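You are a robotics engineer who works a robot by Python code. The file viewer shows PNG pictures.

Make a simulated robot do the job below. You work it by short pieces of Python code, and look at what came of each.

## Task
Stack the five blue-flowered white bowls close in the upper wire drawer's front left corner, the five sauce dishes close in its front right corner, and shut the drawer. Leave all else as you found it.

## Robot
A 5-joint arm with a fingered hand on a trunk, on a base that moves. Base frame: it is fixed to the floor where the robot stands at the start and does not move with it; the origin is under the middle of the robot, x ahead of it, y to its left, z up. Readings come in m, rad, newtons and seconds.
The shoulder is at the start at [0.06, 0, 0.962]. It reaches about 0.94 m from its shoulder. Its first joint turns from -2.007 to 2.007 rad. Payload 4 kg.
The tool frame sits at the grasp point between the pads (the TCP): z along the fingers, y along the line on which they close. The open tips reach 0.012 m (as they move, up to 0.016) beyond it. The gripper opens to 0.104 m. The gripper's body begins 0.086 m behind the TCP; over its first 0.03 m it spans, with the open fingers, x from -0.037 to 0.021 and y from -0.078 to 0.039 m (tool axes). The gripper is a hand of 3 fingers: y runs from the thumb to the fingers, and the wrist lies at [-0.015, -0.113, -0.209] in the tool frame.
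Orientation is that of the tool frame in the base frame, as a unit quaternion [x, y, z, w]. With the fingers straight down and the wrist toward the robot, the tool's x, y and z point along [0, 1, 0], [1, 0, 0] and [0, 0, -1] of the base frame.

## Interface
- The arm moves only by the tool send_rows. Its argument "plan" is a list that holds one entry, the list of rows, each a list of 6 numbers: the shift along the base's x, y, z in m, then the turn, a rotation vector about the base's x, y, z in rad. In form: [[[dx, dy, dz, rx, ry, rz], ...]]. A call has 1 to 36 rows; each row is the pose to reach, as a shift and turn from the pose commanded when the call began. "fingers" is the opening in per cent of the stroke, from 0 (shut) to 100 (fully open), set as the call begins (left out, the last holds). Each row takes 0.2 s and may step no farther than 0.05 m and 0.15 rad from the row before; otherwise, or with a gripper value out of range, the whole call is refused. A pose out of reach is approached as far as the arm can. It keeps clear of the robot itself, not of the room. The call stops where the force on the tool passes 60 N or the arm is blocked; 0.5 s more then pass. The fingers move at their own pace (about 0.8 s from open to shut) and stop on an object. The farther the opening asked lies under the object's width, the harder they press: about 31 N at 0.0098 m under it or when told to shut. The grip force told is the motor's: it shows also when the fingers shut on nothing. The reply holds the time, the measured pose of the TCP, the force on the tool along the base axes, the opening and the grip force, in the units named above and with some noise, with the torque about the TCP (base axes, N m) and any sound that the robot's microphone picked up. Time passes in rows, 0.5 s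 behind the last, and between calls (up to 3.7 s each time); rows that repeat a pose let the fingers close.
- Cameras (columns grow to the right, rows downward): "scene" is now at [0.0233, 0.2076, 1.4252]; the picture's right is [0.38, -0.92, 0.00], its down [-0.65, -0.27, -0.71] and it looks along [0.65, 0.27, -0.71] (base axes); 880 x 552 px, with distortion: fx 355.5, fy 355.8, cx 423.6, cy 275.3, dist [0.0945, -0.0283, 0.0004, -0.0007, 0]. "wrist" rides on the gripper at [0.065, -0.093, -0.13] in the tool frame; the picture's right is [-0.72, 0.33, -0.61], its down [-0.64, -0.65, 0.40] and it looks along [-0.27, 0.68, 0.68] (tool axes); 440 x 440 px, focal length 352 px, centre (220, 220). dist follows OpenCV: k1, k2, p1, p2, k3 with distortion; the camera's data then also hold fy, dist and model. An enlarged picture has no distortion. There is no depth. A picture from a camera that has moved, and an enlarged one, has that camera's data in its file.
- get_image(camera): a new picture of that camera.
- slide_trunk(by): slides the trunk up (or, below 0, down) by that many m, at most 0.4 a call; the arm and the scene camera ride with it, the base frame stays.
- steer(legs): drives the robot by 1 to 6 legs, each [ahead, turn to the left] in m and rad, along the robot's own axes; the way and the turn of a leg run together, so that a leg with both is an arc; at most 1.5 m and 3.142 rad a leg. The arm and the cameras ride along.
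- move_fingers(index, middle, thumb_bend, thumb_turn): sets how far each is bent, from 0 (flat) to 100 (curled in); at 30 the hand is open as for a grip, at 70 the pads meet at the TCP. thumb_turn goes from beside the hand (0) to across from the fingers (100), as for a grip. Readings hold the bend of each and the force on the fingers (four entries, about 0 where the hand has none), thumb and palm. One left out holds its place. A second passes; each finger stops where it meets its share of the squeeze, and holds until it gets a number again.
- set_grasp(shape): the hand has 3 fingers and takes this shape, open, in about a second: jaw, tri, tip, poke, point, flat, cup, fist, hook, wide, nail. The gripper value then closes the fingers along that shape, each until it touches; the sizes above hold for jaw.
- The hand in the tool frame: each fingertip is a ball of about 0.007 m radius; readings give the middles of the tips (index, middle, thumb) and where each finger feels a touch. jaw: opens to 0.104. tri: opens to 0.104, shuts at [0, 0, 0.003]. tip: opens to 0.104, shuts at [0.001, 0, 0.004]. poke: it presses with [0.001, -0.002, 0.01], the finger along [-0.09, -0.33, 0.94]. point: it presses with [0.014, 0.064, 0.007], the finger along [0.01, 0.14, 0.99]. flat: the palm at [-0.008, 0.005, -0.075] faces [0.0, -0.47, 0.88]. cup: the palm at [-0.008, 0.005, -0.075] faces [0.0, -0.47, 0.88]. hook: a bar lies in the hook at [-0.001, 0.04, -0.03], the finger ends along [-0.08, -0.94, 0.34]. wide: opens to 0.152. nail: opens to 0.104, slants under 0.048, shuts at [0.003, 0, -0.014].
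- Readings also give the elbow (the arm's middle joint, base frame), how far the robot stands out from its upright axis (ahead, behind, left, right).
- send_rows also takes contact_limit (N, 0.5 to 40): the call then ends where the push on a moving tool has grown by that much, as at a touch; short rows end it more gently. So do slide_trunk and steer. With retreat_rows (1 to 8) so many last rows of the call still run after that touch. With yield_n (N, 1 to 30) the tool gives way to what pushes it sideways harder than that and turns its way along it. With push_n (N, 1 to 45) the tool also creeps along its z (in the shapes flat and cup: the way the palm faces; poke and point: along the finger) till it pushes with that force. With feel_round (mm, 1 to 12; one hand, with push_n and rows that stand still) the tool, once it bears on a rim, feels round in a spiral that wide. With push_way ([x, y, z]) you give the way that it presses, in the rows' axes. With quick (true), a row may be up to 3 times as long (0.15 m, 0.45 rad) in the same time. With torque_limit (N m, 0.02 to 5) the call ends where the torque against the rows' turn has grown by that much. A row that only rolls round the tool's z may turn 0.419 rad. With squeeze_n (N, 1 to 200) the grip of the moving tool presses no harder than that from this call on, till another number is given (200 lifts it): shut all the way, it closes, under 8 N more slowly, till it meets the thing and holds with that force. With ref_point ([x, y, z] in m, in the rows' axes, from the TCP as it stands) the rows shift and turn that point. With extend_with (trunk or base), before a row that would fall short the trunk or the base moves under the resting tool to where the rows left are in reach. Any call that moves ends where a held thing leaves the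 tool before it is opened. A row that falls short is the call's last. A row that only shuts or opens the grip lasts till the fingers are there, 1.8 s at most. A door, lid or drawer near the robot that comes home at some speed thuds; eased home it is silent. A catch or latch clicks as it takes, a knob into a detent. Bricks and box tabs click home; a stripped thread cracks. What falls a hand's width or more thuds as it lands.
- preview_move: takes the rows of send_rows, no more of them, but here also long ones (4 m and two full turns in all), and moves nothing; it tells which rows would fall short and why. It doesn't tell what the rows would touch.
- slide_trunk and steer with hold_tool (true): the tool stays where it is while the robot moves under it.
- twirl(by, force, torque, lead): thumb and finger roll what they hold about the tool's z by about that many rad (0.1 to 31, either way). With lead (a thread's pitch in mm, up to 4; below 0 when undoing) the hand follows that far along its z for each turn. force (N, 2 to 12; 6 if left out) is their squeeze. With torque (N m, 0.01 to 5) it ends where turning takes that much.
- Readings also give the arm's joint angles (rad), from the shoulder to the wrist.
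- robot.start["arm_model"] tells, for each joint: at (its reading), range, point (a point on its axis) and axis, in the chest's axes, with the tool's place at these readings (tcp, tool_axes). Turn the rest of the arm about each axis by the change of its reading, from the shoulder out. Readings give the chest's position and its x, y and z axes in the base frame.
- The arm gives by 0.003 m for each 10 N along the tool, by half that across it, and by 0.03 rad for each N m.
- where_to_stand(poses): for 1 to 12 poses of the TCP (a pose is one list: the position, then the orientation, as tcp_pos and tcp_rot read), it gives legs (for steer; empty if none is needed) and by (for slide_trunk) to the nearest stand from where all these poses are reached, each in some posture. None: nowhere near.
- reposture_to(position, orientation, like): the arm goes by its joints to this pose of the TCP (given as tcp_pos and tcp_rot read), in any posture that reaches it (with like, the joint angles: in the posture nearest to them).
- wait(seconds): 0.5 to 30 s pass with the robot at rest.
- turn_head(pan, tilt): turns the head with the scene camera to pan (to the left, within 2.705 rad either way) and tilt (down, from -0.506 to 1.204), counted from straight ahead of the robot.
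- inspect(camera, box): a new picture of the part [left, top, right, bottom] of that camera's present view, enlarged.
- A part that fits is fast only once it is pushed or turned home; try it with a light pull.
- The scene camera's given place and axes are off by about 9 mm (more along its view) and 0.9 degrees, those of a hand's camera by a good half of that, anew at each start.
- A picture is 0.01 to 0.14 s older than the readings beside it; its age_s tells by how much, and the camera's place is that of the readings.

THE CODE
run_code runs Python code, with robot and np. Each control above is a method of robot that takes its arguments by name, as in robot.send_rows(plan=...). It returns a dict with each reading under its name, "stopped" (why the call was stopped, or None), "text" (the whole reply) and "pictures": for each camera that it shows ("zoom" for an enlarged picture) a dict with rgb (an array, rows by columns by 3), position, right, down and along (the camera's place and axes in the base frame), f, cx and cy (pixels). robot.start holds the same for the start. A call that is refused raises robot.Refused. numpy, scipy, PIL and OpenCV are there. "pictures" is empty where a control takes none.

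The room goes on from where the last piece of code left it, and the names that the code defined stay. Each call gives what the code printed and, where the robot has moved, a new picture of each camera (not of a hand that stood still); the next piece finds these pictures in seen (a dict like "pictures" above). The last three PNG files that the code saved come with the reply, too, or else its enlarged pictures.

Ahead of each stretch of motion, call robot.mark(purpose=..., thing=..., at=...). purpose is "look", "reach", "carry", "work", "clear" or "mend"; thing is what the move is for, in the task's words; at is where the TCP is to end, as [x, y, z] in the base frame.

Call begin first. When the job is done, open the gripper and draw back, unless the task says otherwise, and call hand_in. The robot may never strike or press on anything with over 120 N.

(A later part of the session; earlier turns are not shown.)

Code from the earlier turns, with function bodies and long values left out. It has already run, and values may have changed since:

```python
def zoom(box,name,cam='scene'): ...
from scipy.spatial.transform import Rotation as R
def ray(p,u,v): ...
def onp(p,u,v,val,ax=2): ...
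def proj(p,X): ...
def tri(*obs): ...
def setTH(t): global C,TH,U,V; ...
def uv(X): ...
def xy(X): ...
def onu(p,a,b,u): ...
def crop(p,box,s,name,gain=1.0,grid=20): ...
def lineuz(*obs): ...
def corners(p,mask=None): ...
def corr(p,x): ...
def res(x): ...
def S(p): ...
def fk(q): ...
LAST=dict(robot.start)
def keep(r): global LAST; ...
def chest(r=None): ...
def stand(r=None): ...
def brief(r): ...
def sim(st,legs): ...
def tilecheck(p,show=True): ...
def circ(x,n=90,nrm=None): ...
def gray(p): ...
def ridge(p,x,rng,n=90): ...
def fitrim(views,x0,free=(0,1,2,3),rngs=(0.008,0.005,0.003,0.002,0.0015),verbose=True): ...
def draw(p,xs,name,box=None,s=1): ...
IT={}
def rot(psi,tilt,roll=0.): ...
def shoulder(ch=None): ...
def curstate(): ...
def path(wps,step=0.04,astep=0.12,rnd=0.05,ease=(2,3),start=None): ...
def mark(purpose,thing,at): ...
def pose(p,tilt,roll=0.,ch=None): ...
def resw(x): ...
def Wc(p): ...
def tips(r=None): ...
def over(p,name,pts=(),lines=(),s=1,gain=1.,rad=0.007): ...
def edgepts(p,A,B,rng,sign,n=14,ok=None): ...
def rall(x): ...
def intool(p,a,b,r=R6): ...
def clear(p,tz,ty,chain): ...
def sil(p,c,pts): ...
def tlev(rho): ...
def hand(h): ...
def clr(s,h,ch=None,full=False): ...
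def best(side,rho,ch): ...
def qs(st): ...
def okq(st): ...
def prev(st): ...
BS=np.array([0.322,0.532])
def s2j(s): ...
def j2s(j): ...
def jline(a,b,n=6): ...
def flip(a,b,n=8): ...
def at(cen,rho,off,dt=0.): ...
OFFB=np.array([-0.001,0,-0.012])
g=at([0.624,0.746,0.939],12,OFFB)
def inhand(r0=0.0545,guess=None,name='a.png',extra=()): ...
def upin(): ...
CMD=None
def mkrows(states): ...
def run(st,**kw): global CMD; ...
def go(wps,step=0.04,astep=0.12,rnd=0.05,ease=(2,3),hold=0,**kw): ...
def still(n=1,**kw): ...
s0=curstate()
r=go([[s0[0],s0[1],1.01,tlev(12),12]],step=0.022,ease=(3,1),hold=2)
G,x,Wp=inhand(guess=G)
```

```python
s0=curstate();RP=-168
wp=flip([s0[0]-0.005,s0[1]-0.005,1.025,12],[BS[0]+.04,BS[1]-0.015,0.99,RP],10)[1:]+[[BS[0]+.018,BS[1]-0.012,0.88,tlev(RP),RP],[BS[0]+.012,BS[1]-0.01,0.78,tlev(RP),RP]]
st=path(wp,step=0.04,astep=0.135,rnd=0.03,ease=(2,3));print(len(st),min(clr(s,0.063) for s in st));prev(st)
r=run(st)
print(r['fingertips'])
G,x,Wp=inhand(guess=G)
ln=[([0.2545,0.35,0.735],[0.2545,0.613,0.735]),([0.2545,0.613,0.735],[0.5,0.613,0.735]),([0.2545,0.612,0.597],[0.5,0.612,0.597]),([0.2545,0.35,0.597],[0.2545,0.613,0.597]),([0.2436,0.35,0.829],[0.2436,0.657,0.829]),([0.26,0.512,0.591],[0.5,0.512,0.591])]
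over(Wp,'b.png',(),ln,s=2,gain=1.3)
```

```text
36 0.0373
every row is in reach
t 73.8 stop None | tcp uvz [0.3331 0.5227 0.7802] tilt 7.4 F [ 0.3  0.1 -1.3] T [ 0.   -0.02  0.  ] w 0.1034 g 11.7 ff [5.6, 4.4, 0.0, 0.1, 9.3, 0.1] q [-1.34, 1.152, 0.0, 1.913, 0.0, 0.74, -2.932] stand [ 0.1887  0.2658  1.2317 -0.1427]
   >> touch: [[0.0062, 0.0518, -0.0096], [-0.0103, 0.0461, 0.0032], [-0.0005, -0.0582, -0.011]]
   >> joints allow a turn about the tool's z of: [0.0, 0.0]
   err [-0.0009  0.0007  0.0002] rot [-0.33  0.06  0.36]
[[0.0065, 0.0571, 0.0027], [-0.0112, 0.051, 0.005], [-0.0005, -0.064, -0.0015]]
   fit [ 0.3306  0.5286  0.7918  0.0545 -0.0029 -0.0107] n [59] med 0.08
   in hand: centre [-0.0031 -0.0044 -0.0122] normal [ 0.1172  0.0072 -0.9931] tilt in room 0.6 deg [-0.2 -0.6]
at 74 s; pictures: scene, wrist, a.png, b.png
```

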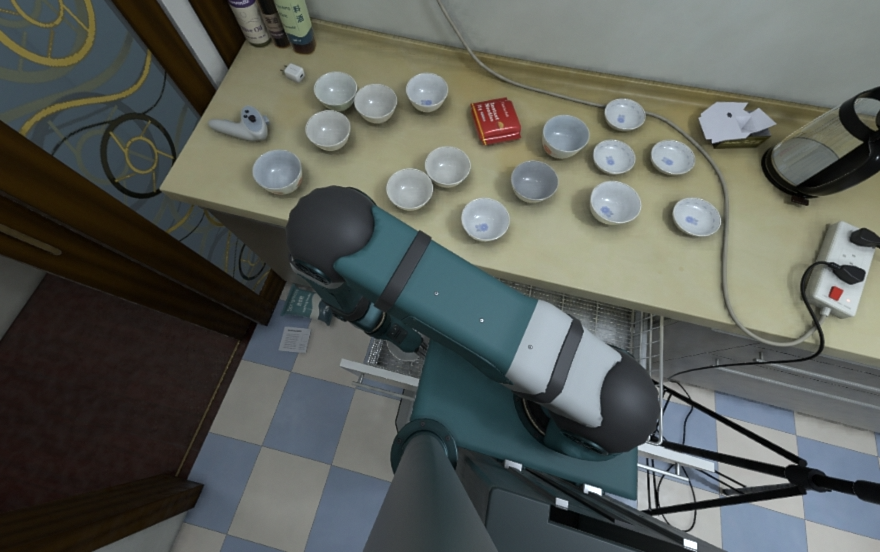

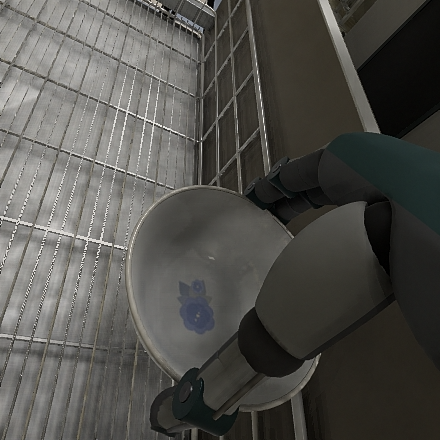

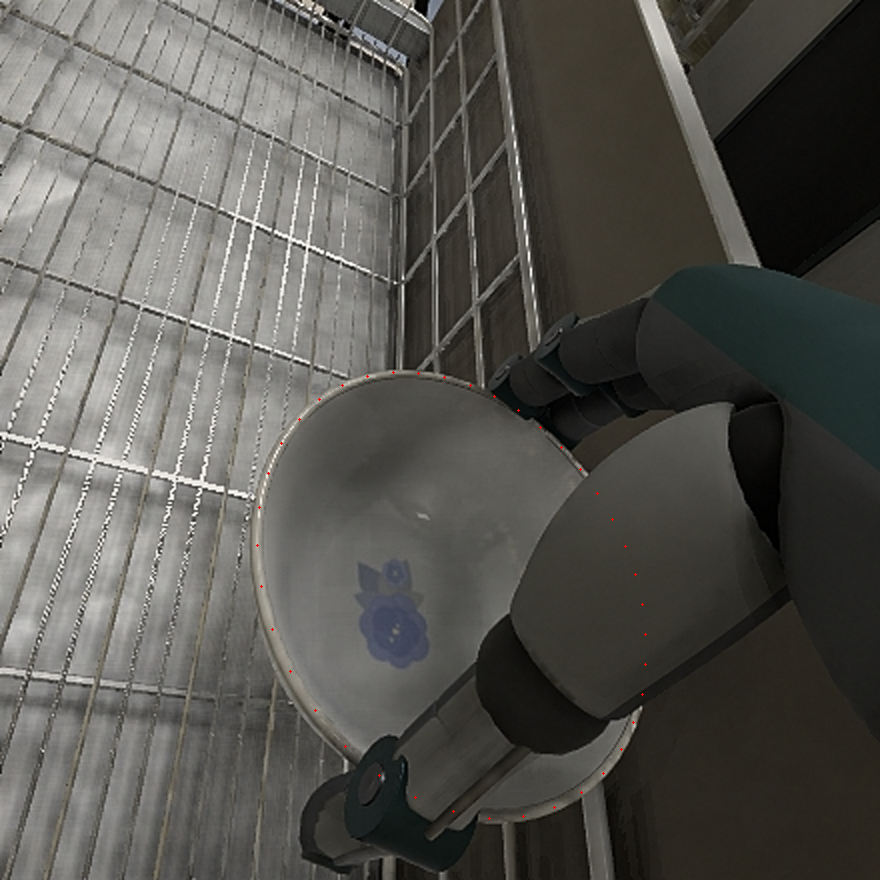

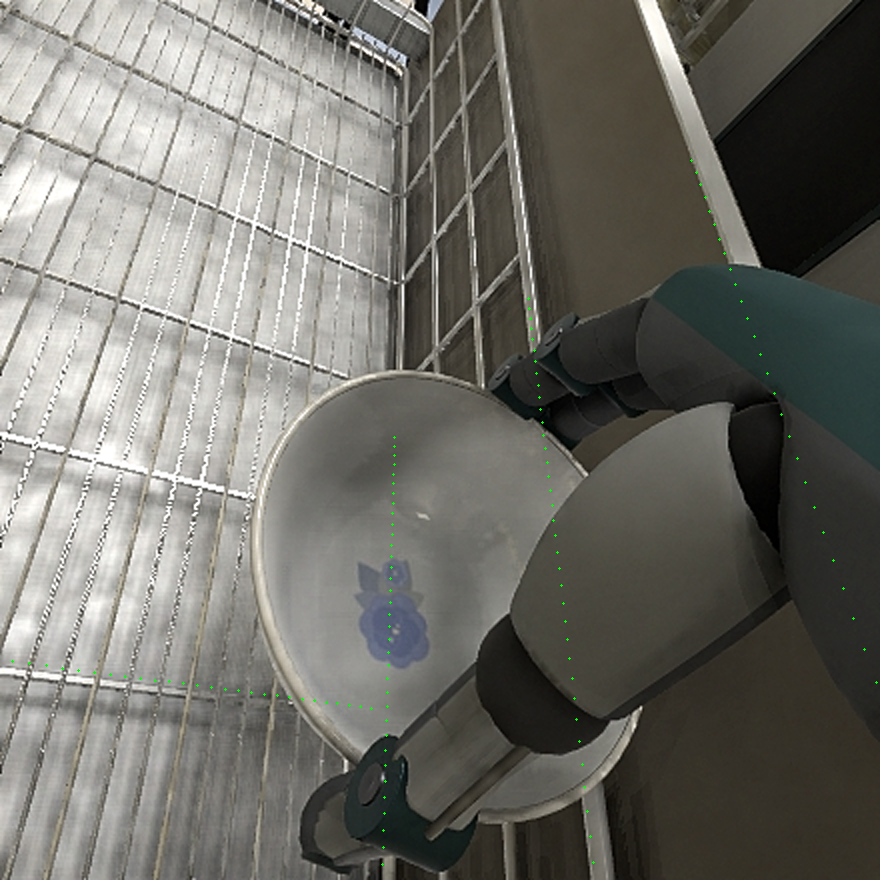

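```python
BS=np.array([0.320,0.537])
off=np.array([-0.002,-0.004,-0.0115])
tgt=at([*BS,0.655],RP,off);print(tgt,clr(tgt,0.068,full=True))
mark('carry','blue-flowered bowl 1',tgt)
r=go([tgt+[0.004,-0.003,0.07,0,0],tgt+[0,0,0.012,0,0]],step=0.025,rnd=0.02,ease=(1,3))
r=go([tgt-[0,0,0.008,0,0]],step=0.0016,ease=(0,0),contact_limit=2.5)
print(r['fingertips'])
G,x,Wp=inhand(guess=G)
```

```text
[   0.3218    0.5321    0.6438  -74.6073 -168.    ] {'panel': (0.0261, 'mP'), 'front': (0.0117, 'mP'), 'left': (0.0036, 'tI'), 'right': (0.5499, 'iD'), 'counter': (0.1036, 'cam')}
t 75.9 stop None | tcp uvz [0.3228 0.53   0.6557] tilt 7.3 F [-0.   0.3 -0.7] T [-0.03  0.01 -0.01] w 0.1038 g 11.8 ff [6.0, 4.2, 0.0, 0.0, 9.7, 0.0] q [-1.388, 1.511, 0.0, 1.59, 0.0, 0.693, -2.932] stand [ 0.1887  0.2658  1.2317 -0.1427]
   >> touch: [[0.0067, 0.0528, -0.0101], [-0.0105, 0.0462, 0.0037], [-0.0011, -0.0578, -0.0114]]
   >> joints allow a turn about the tool's z of: [0.0, 0.0]
   err [ 0.001  -0.0021 -0.0001] rot [ 0.17 -0.11  0.08]
t 78.4 stop stopped in row 10: the force on the tool changed by as much as was asked; the commanded pose now lies on the row's line, as far along as the tool got | tcp uvz [0.3221 0.5329 0.6429] tilt 7.3 F [-0.4  0.2 -0.4] T [-0.02 -0.   -0.04] w 0.1047 g 11.6 ff [5.6, 4.4, 0.0, 0.1, 9.9, 0.0] q [-1.389, 1.548, 0.0, 1.546, 0.0, 0.702, -2.93] stand [ 0.1887  0.2658  1.2316 -0.1427]
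   >> touch: [[0.0068, 0.0512, -0.0093], [-0.0099, 0.0455, 0.0034], [-0.0014, -0.0581, -0.011]]
   >> joints allow a turn about the tool's z of: [0.0, 0.0]
   >> stopped in row 10: the force on the tool changed by as much as was asked; the commanded pose now lies on the row's line, as far along as the tool got
   err [0.0002 0.0009 0.0071] rot [ 0.05 -0.07  0.19]
[[0.0065, 0.0571, 0.0027], [-0.0112, 0.051, 0.005], [-0.0003, -0.0638, -0.0023]]
   fit [ 0.3178  0.5366  0.656   0.0545  0.0137 -0.0048] n [57] med 0.06
   in hand: centre [-0.0035 -0.0019 -0.0137] normal [ 0.1279  0.0133 -0.9917] tilt in room 0.8 deg [ 0.8 -0.3]
at 78 s; pictures: scene, wrist, a.png
```

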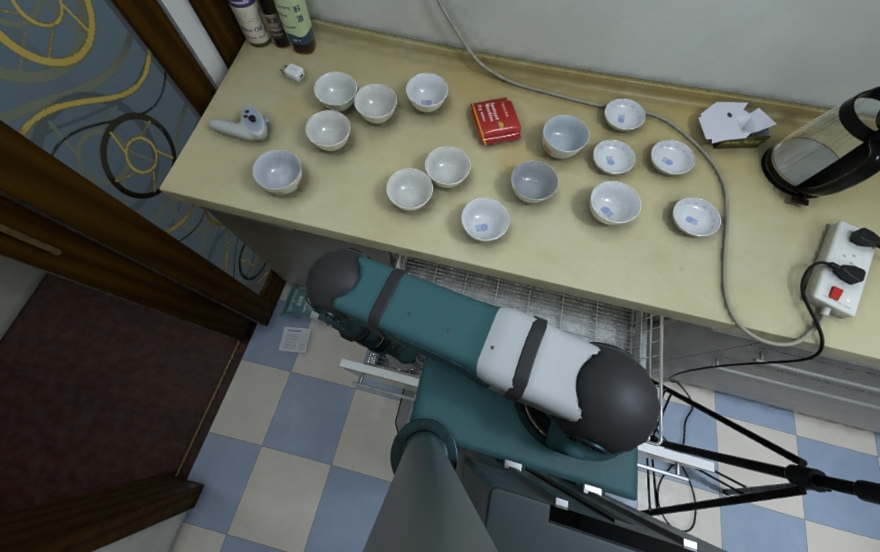

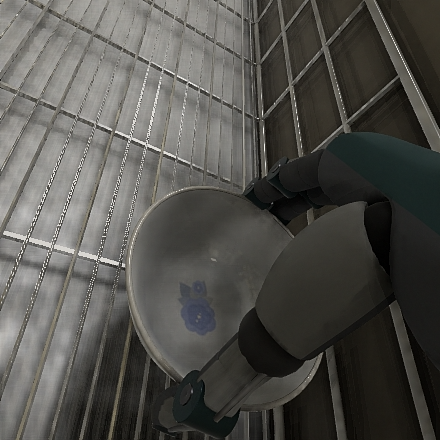

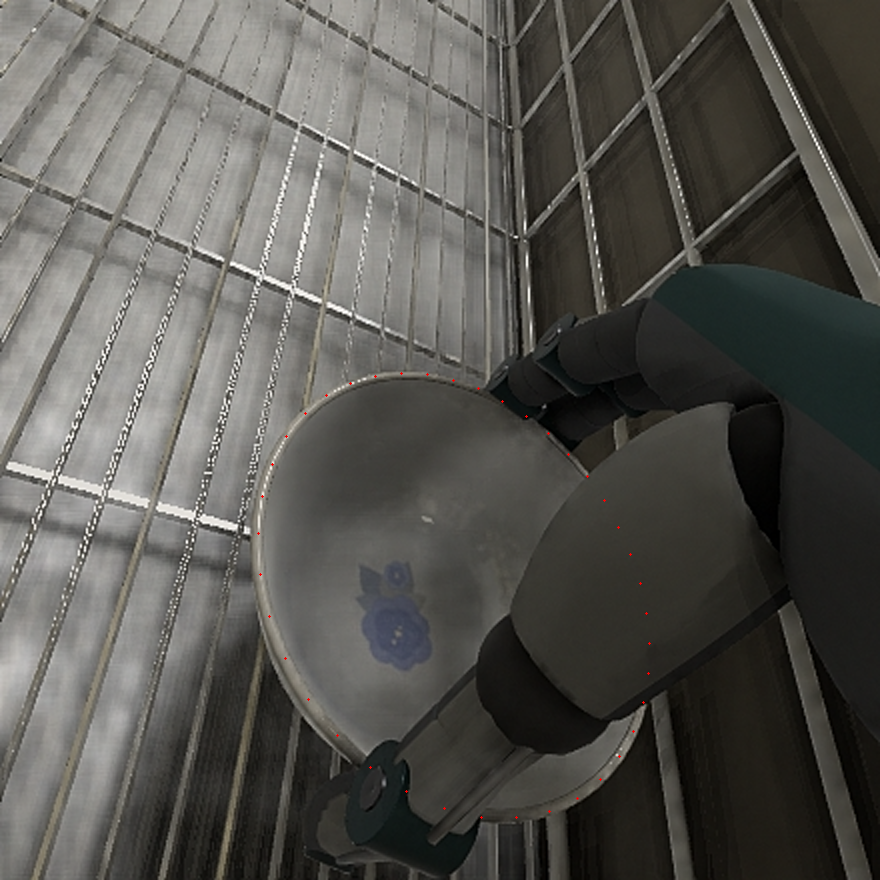

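```python
def dtl(rho,d=2.0): return d if abs(rho)<90 else -d
s0=curstate()
mark('clear','blue-flowered bowl 1',s0+[0,0,0.06,0,0])
r=still(1,fingers=82);print(r['fingertips'])
r=go([s0+[0.001,0,0.03,0,0],s0+[0.004,-0.004,0.075,0,0]],step=0.02,ease=(2,1),rnd=0.02)
Wp=Wc(robot.get_image(camera='wrist')['pictures']['wrist'])
SB=fitrim([Wp],np.r_[0.319,0.537,0.655,0.0545],free=(0,1,2),rngs=(0.004,0.003,0.002,0.001))
x=fitrim([Wp],np.r_[SB,0,0],free=(0,1,2,4,5),rngs=(0.002,0.001));draw(Wp,[SB],'a.png',s=2)
```

```text
t 80.4 stop None | tcp uvz [0.3218 0.5314 0.6427] tilt 7.5 F [0.4 0.4 0.4] T [ 0.01 -0.01 -0.01] w 0.1255 g 0.1 ff [0.1, 0.0, 0.0, 0.1, 0.0, 0.0] q [-1.391, 1.548, 0.0, 1.548, 0.0, 0.698, -2.929] stand [ 0.1887  0.2658  1.2317 -0.1427]
   >> mean force: [-0.01, 0.12, -0.1]
   >> joints allow a turn about the tool's z of: [0.0, 0.0]
[[0.006, 0.0686, -0.0034], [-0.0114, 0.0703, -0.0029], [-0.0009, -0.0707, -0.0038]]
t 82.1 stop None | tcp uvz [0.3258 0.5293 0.718 ] tilt 7.3 F [-0.2  0.2 -0.5] T [-0.    0.06  0.  ] w 0.1255 g 0.0 ff [0.0, 0.1, 0.0, 0.0, 0.1, 0.0] q [-1.372, 1.328, 0.0, 1.765, 0.0, 0.705, -2.929] stand [ 0.1887  0.2658  1.2317 -0.1427]
   >> joints allow a turn about the tool's z of: [0.0, 0.0]
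   err [-0.0003  0.0003  0.0001] rot [-0.2   0.07  0.22]
   fit [0.3182 0.5374 0.6545 0.0545] n [62] med 0.16
   fit [ 0.3183  0.5377  0.6552  0.0545 -0.0057 -0.0208] n [63] med 0.08
at 82 s; pictures: scene, wrist, a.png
```

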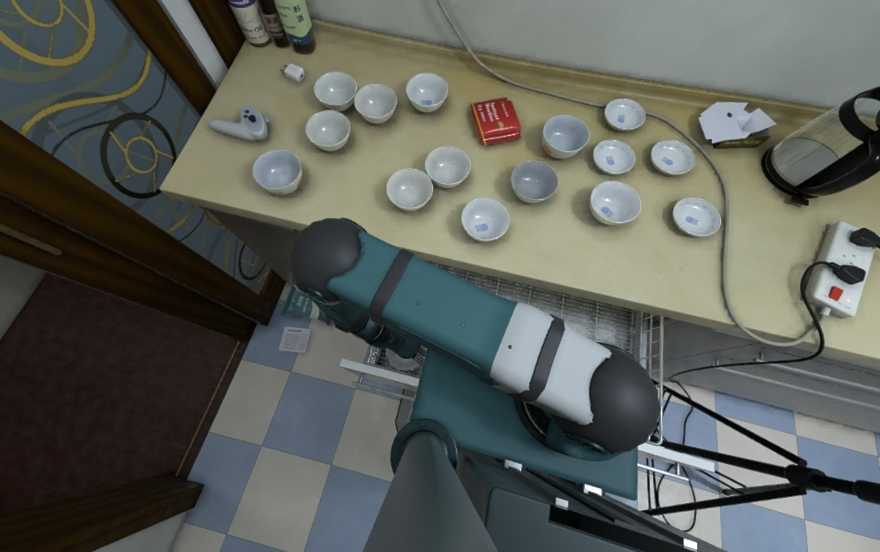

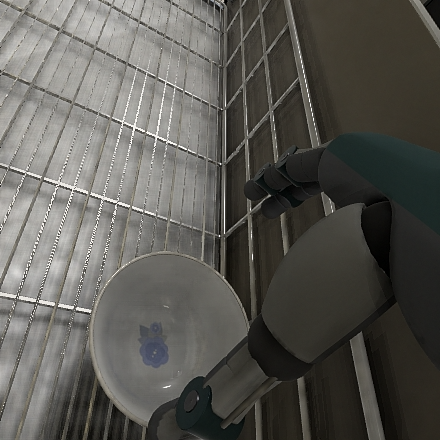

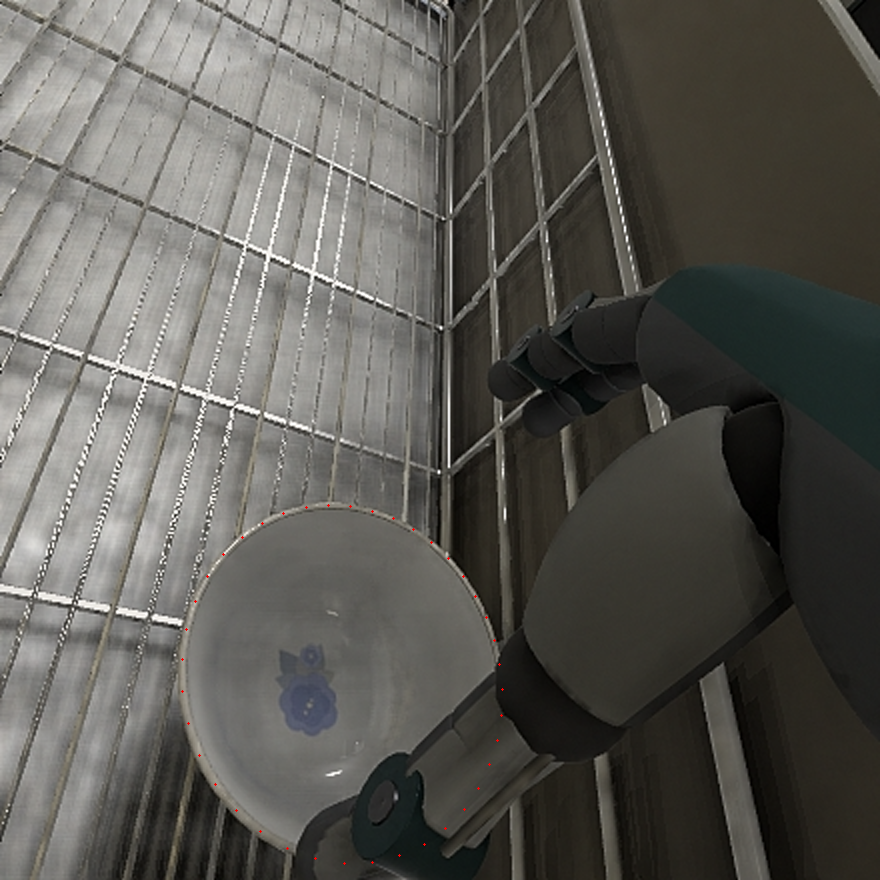

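```python
OFFB=np.array([-0.001,-0.001,-0.007])
def look(cen,name=None,free=(0,1,2)):
    Wp=Wc(robot.get_image(camera='wrist')['pictures']['wrist'])
    x=fitrim([Wp],cen,free=free,rngs=(0.005,0.003,0.002,0.001));print('   vs expected',(x-cen)[:3])
    if name: draw(Wp,[x],name,s=2)
    return x
def grip(cen,rho,off,sq,r0):
    g=at(cen,rho,off,dtl(rho));go([g],step=0.014,ease=(0,2))
    r=still(1,fingers=0,squeeze_n=sq)
    if r['grip_force']<0.8*sq or r['finger forces'][4]<0.5*sq: r=still(2)
    print(r['fingertips']);return inhand(r0,guess=(off,upin()))
b=IT['B2'];g=at(b,RP,OFFB,dtl(RP))
mark('reach','blue-flowered bowl 2',g)
o=[g[3],RP]
wp=[[0.345,0.54,0.86,*o],[0.40,0.55,0.985,*o],[0.53,0.48,1.005,*o],g+[0,0,0.07,0,0],g+[0,0,0.032,0,0]]
st=path(wp,step=0.045,rnd=0.05);print(len(st),min(clr(s,0.071) for s in st));prev(st)
run(st,fingers=84)
x=look(b,'a.png')
```

```text
16 0.0052
every row is in reach
t 85.9 stop None | tcp uvz [0.6172 0.41   0.9652] tilt 8.3 F [ 0.6 -0.4 -2. ] T [-0.01 -0.03 -0.03] w 0.1282 g 0.0 ff [0.0, 0.0, 0.0, 0.1, 0.1, 0.1] q [-0.435, 0.846, 0.0, 1.656, 0.0, 1.332, -2.927] stand [ 0.1888  0.2657  1.2317 -0.1482]
   >> joints allow a turn about the tool's z of: [0.0, 0.0]
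   err [-0.0008 -0.001   0.001 ] rot [-0.4  -0.1  -0.17]
   fit [0.6177 0.4165 0.941  0.0545] n [64] med 0.1
   vs expected [-0.001   0.0033  0.0021]
at 86 s; pictures: scene, wrist, a.png
```

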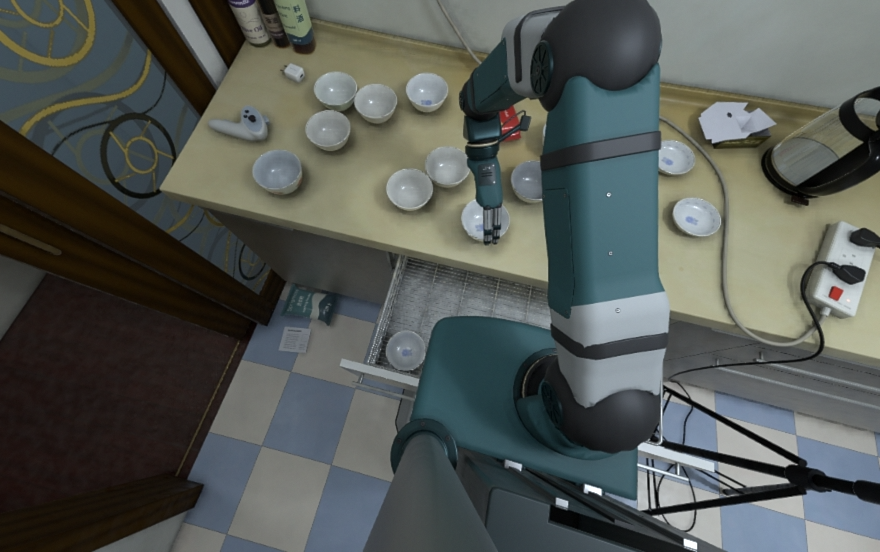

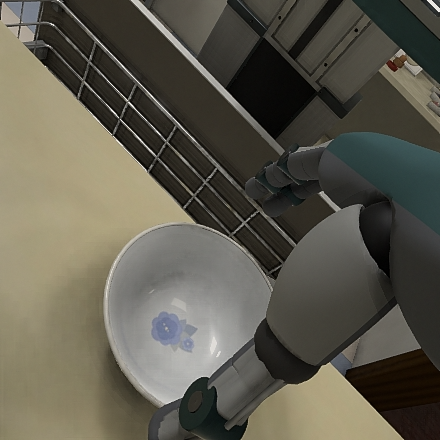

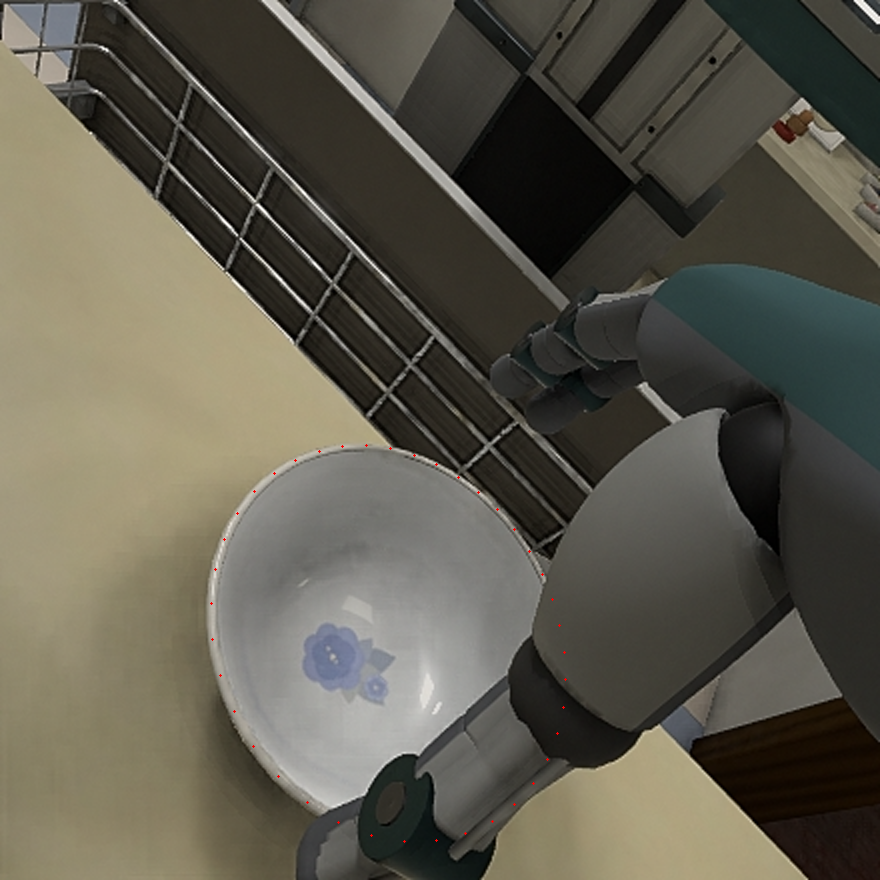

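```python
G,x,Wp=grip([0.618,0.416,0.9398],RP,OFFB,12,0.0545)
```

```text
t 87.2 stop None | tcp uvz [0.6172 0.4135 0.9332] tilt 8.0 F [-0.  -0.1 -1. ] T [-0.01  0.    0.  ] w 0.1282 g 0.0 ff [0.0, 0.0, 0.0, 0.0, 0.0, 0.0] q [-0.44, 0.922, 0.0, 1.627, 0.0, 1.285, -2.929] stand [ 0.1889  0.2657  1.2317 -0.1427]
   >> joints allow a turn about the tool's z of: [0.0, 0.0]
   err [-0.0001 -0.0004  0.0002] rot [-0.08 -0.07 -0.18]
t 89.3 stop None | tcp uvz [0.6178 0.4136 0.9338] tilt 8.0 F [-0.2  0.1  1.9] T [-0.01  0.03  0.03] w 0.1068 g 12.1 ff [10.3, 5.1, 0.0, 0.0, 14.3, 0.0] q [-0.442, 0.916, 0.0, 1.63, 0.0, 1.283, -2.927] stand [ 0.1886  0.2656  1.2317 -0.1482]
   >> mean force: [-0.09, 0.03, 0.58]
   >> touch: [[0.0058, 0.0533, -0.0026], [-0.0106, 0.0498, 0.0011], [0.0012, -0.0575, -0.0073]]
   >> joints allow a turn about the tool's z of: [0.0, 0.0]
[[0.0077, 0.06, 0.0025], [-0.0117, 0.0538, 0.0041], [0.0012, -0.0633, 0.0007]]
   fit [ 0.6161  0.4171  0.9401  0.0545  0.0016 -0.0018] n [62] med 0.09
   in hand: centre [-0.0029  0.0008 -0.0068] normal [ 0.136   0.033  -0.9902] tilt in room 0.1 deg [ 0.1 -0.1]
at 89 s; pictures: scene, wrist, a.png
```

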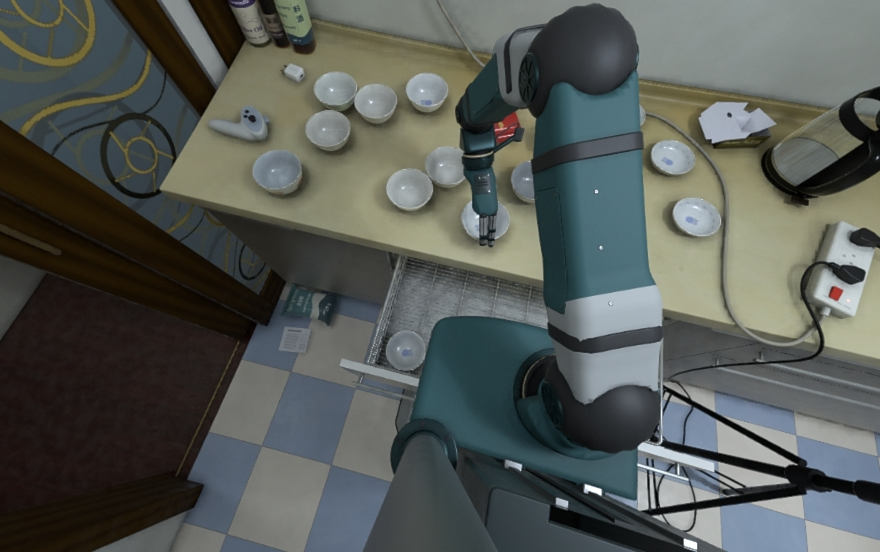

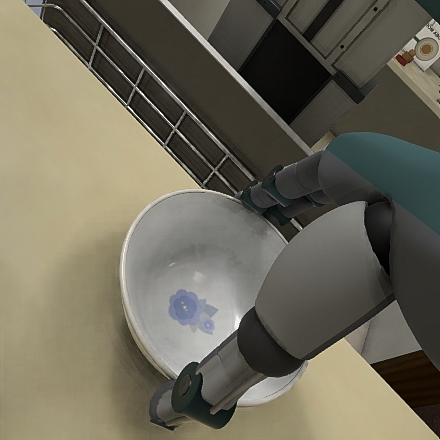

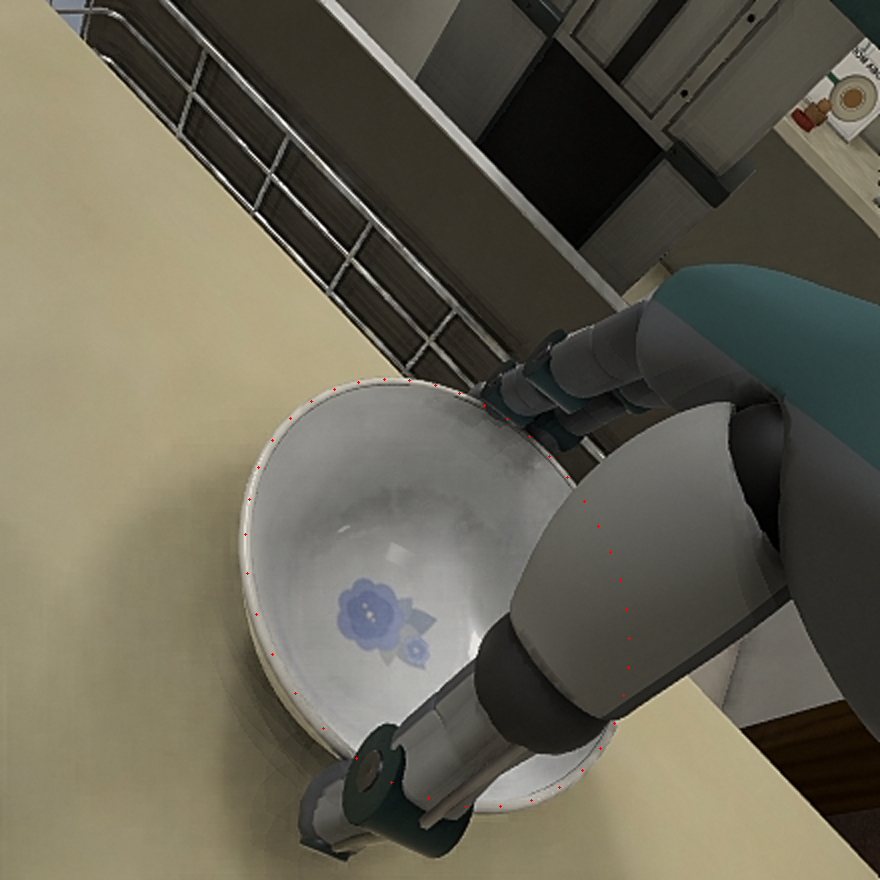

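```python
SB=np.array([0.3184,0.5376,0.655,0.0545])
def carry_bowl(k,zrim,pre=None):
    t=at([SB[0],SB[1],zrim+0.06],RP,G[0],dtl(RP));o=[t[3],RP];s0=curstate()
    mark('carry','blue-flowered bowl %d'%k,t-[0,0,0.045,0,0])
    wp=(pre if pre is not None else [s0+[0,0,0.055,0,0],[0.50,0.49,1.0,*o]])+[[0.385,0.545,0.97,*o],[0.335,0.53,0.86,*o],t+[0.003,-0.001,0.04,0,0],t]
    st=path(wp,step=0.038,rnd=0.05,ease=(3,3));print(len(st),min(clr(s,0.064) for s in st))
    return run(st)
r=carry_bowl(2,SB[2]);print(r['fingertips'])
G,x,Wp=inhand(guess=G,extra=[SB])
```

```text
19 0.0018
t 91.6 stop None | tcp uvz [0.5292 0.4719 0.9975] tilt 7.6 F [-1.2 -0.8 -1.7] T [ 0.01 -0.01 -0.01] w 0.1063 g 11.8 ff [9.9, 5.7, 0.0, 0.0, 14.4, 0.0] q [-0.702, 0.679, 0.0, 1.871, 0.0, 1.279, -2.941] stand [ 0.1889  0.2658  1.2317 -0.1427]
   >> touch: [[0.006, 0.0522, -0.0008], [-0.0107, 0.0488, 0.0029], [0.0004, -0.0585, -0.007]]
   >> out of reach, approached as far as the arm can: row 6 (row 6: the arm can't take that pose from this posture; short by 0.014 m and 0.035 rad)
   >> joints allow a turn about the tool's z of: [0.0, 0.0]
   err [ 0.207  -0.065   0.2888] rot [  0.27   0.15 -38.93]
[[0.0067, 0.0579, 0.0036], [-0.0114, 0.0529, 0.0039], [0.0002, -0.0645, -0.0009]]
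   fit [0.5293 0.4758 1.0022 0.0545 0.0941 0.0443] n [60] med 0.07
   in hand: centre [-0.0026 -0.002  -0.0052] normal [ 0.2294  0.0427 -0.9724] tilt in room 6.0 deg [5.4 2.5]
at 92 s; pictures: scene, wrist, a.png
```

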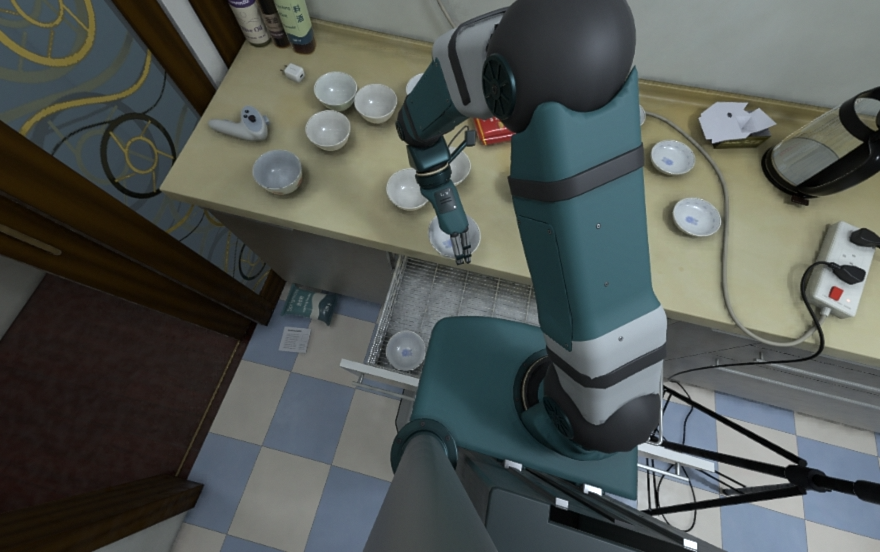

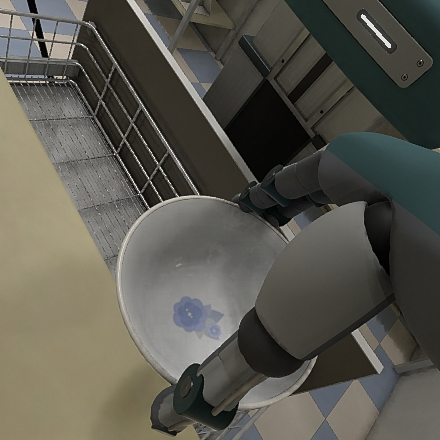

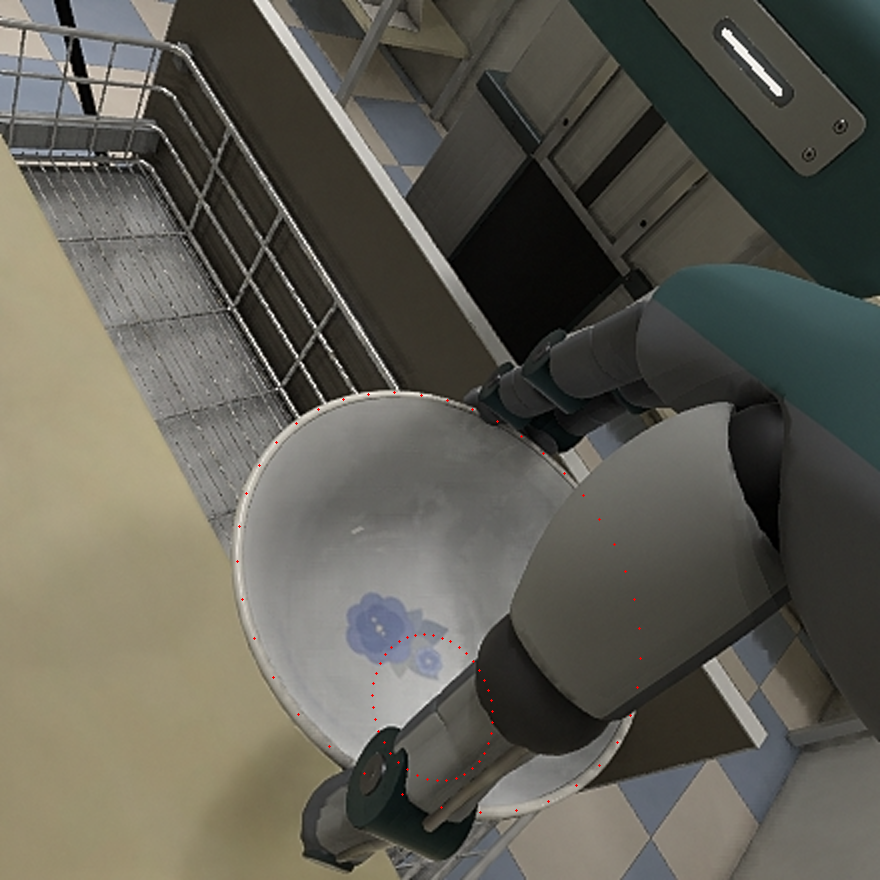

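```python
t=at([SB[0],SB[1],SB[2]+0.06],RP,G[0],dtl(RP));o=[t[3],RP]
for mid in([[0.50,0.49,1.0,*o],[0.385,0.545,0.97,*o]],[[0.48,0.53,0.995,*o],[0.385,0.56,0.96,*o]],[[0.45,0.52,0.985,*o],[0.37,0.54,0.93,*o]]):
    wp=mid+[[0.335,0.53,0.86,*o],t+[0.003,-0.001,0.04,0,0],t]
    st=path(wp,step=0.038,rnd=0.05,ease=(2,3));prev(st);print(qs(st)[:5])
```

```text
every row is in reach
[[-0.7342  0.6711  1.8847  1.2747  0.4692]
 [-0.8045  0.6585  1.9154  1.2583  0.4612]
 [-0.9124  0.6543  1.9562  1.2224  0.4504]
 [-1.0246  0.6606  1.9835  1.1888  0.4431]
 [-1.1343  0.6846  1.9992  1.1491  0.4388]]
every row is in reach
[[-0.7362  0.6806  1.8704  1.2787  0.4729]
 [-0.8093  0.6837  1.8684  1.2788  0.4733]
 [-0.918   0.6913  1.8745  1.2666  0.4718]
 [-1.0241  0.7008  1.9004  1.2317  0.4651]
 [-1.1273  0.7182  1.931   1.1838  0.4571]]
every row is in reach
[[-0.7327  0.6761  1.8847  1.2687  0.4692]
 [-0.801   0.6702  1.9122  1.2482  0.462 ]
 [-0.9067  0.6697  1.9442  1.2179  0.4536]
 [-1.01    0.6855  1.972   1.1752  0.4462]
 [-1.1076  0.7173  1.9947  1.121   0.4401]]
at 92 s; pictures: scene, wrist
```

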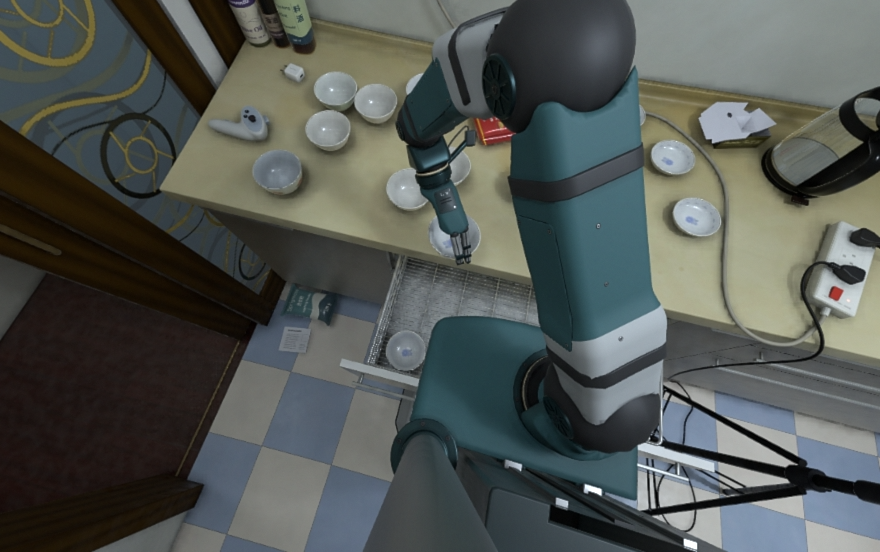

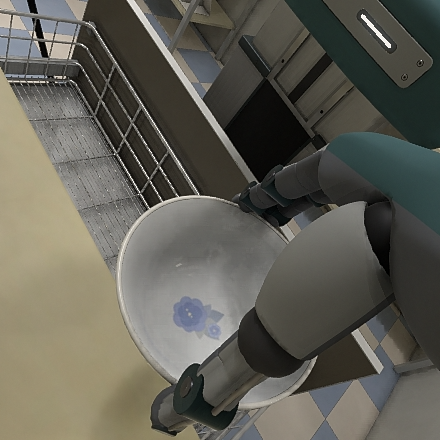

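```python
CMDR=None
def mkrows(states):
    p0=np.array(LAST['tcp_pos']);R0=CMDR if CMDR is not None else R.from_quat(LAST['tcp_rot'])
    rows=[];pv=np.zeros(3)
    for s in states:
        p=xy(s[:3]);Rr,_=pose(p,s[3],s[4]);rv=(Rr*R0.inv()).as_rotvec();n=np.linalg.norm(rv)
        if n>1:
            alt=rv*(n-2*np.pi)/n
            if np.linalg.norm(alt-pv)<np.linalg.norm(rv-pv): rv=alt
        pv=rv;rows.append([float(v) for v in np.r_[p-p0,rv]])
    return rows
def run(st,**kw):
    global CMDR
    st=np.array(st);assert len(st)<=36,len(st);assert okq(st)
    rows=mkrows(st);tx=robot.preview_move(plan=[rows])['text'];assert 'every row is in reach' in tx,tx
    Rr=pose(xy(st[-1][:3]),*st[-1][3:])[0]
    r=brief(robot.send_rows(plan=[rows],**kw))
    e=uv(r['tcp_pos'])-st[-1][:3];er=np.degrees(uv((R.from_quat(r['tcp_rot'])*Rr.inv()).as_rotvec()))
    print('   err',e,'rot',er.round(2))
    CMDR=None if ('out of reach' in r['text'] or np.linalg.norm(er)>2.5) else Rr
    return r
wp=[[0.48,0.52,0.995,*o],[0.385,0.555,0.96,*o],[0.335,0.53,0.86,*o],t+[0.003,-0.003,0.04,0,0],t+[0,-0.002,0,0,0]]
st=path(wp,step=0.038,rnd=0.05,ease=(3,3));print(len(st),min(clr(s,0.064) for s in st))
r=run(st);print(r['fingertips'])
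G,x,Wp=inhand(guess=G,extra=[SB])
```

```text
15 0.0061
t 95.2 stop None | tcp uvz [0.3203 0.5335 0.7081] tilt 8.2 F [ 0.6  0.1 -1.2] T [ 0.01 -0.   -0.02] w 0.1087 g 12.2 ff [10.6, 5.5, 0.0, 0.1, 15.2, 0.0] q [-1.391, 1.377, 0.0, 1.695, 0.0, 0.766, -2.929] stand [ 0.1887  0.2658  1.2317 -0.1427]
   >> touch: [[0.0044, 0.0521, -0.0024], [-0.0099, 0.0483, 0.002], [-0.0003, -0.0575, -0.0073]]
   >> joints allow a turn about the tool's z of: [0.0, 0.0]
   err [-0.0005  0.001  -0.0022] rot [-0.31 -0.14 -0.11]
[[0.0064, 0.0565, 0.0028], [-0.0114, 0.0529, 0.0039], [0.0007, -0.0632, -0.0008]]
   fit [0.3187 0.5365 0.714  0.0545 0.0215 0.0454] n [55] med 0.13
   in hand: centre [-0.0017 -0.0021 -0.0063] normal [ 0.186   0.0431 -0.9816] tilt in room 2.9 deg [1.2 2.6]
at 95 s; pictures: scene, wrist, a.png
```

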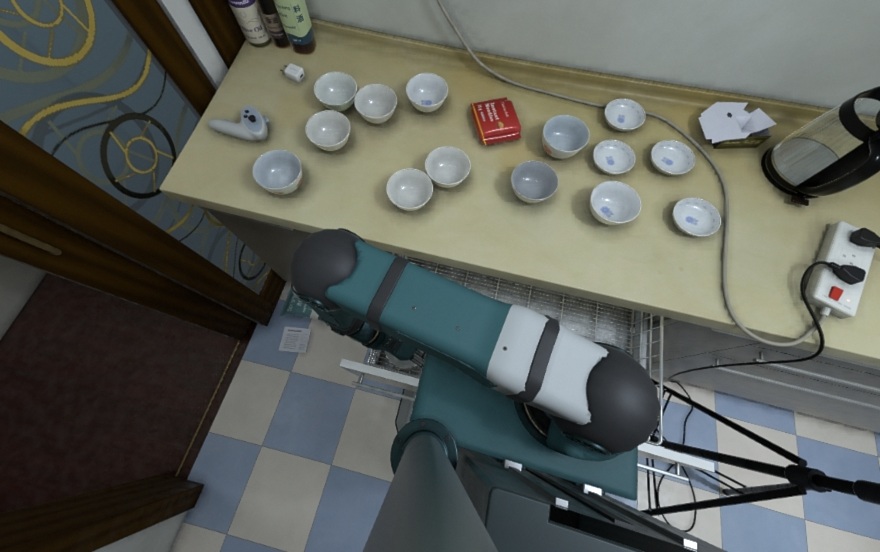

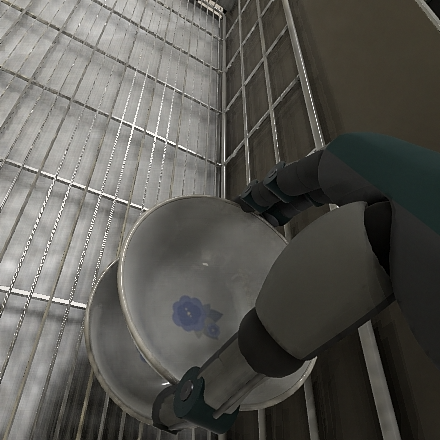

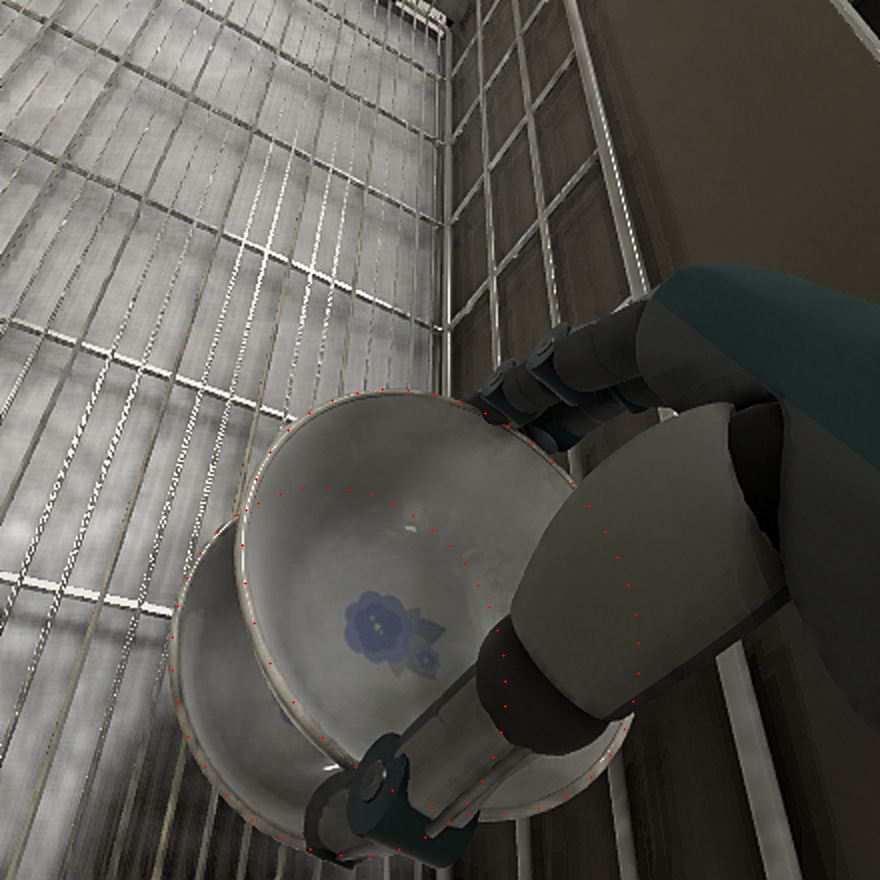

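```python
def nest(x,S_,fast,low,lim=2.5,step=0.0016):
    "x: rim of the held piece now; S_: rim of the stack's top"
    s0=curstate();s0[3:]=o
    d=np.r_[S_[:2]-x[:2],0,0,0];n=R.from_rotvec([x[4],x[5],0]).apply([0,0,1]);d[:2]+=0.012*n[:2]
    t1=s0+d+[0,0,S_[2]+fast-x[2],0,0];t2=s0+d+[0,0,S_[2]+low-x[2],0,0]
    print('clear',clr(t2,0.068 if S_[3]>0.052 else 0.062,full=True))
    go([t1],step=0.012,ease=(1,2))
    r=go([t2],step=step,ease=(0,0),contact_limit=lim)
    print('   rim over stack %.4f'%(x[2]+uv(r['tcp_pos'])[2]-s0[2]-S_[2]),r['fingertips']);return r
r=nest(x,SB,0.027,0.009)
G,x,Wp=inhand(guess=G,extra=[SB])
```

```text
clear {'panel': (0.0254, 'mP'), 'front': (0.011, 'mP'), 'left': (0.0005, 'tI'), 'right': (0.5526, 'iD'), 'counter': (0.1011, 'cam')}
t 96.4 stop None | tcp uvz [0.3224 0.5338 0.6776] tilt 8.2 F [ 0.9 -0.8 -0.5] T [-0.01 -0.03  0.02] w 0.1087 g 12.0 ff [10.6, 5.4, 0.1, 0.0, 15.2, 0.0] q [-1.391, 1.47, 0.0, 1.602, 0.0, 0.766, -2.927] stand [ 0.1887  0.2659  1.2317 -0.1427]
   >> touch: [[0.0046, 0.0522, -0.0019], [-0.0103, 0.0489, 0.0018], [0.0001, -0.0579, -0.008]]
   >> joints allow a turn about the tool's z of: [0.0, 0.0]
   err [ 0.0019 -0.0005  0.0015] rot [-0.31 -0.14 -0.19]
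t 99.1 stop stopped in row 11: the force on the tool changed by as much as was asked; the commanded pose now lies on the row's line, as far along as the tool got | tcp uvz [0.321  0.5326 0.6644] tilt 8.2 F [-0.8  0.   0.2] T [-0.02  0.04 -0.01] w 0.1096 g 11.6 ff [10.5, 6.1, 0.0, 0.0, 15.0, 0.0] q [-1.393, 1.508, 0.0, 1.564, 0.0, 0.766, -2.927] stand [ 0.1887  0.2658  1.2317 -0.1427]
   >> touch: [[0.0048, 0.053, -0.0023], [-0.01, 0.0499, 0.003], [0.0005, -0.0577, -0.008]]
   >> joints allow a turn about the tool's z of: [0.0, 0.0]
   >> stopped in row 11: the force on the tool changed by as much as was asked; the commanded pose now lies on the row's line, as far along as the tool got
   err [ 0.0005 -0.0017  0.0063] rot [-0.41 -0.11 -0.2 ]
   rim over stack 0.0153 [[0.0058, 0.0577, 0.0029], [-0.0106, 0.0535, 0.0052], [0.0007, -0.0632, -0.0008]]
   fit [0.3186 0.5365 0.6696 0.0545 0.0201 0.0314] n [57] med 0.09
   in hand: centre [-0.0028 -0.0026 -0.0058] normal [ 0.1726  0.0486 -0.9838] tilt in room 2.1 deg [1.2 1.8]
at 99 s; pictures: scene, wrist, a.png
```

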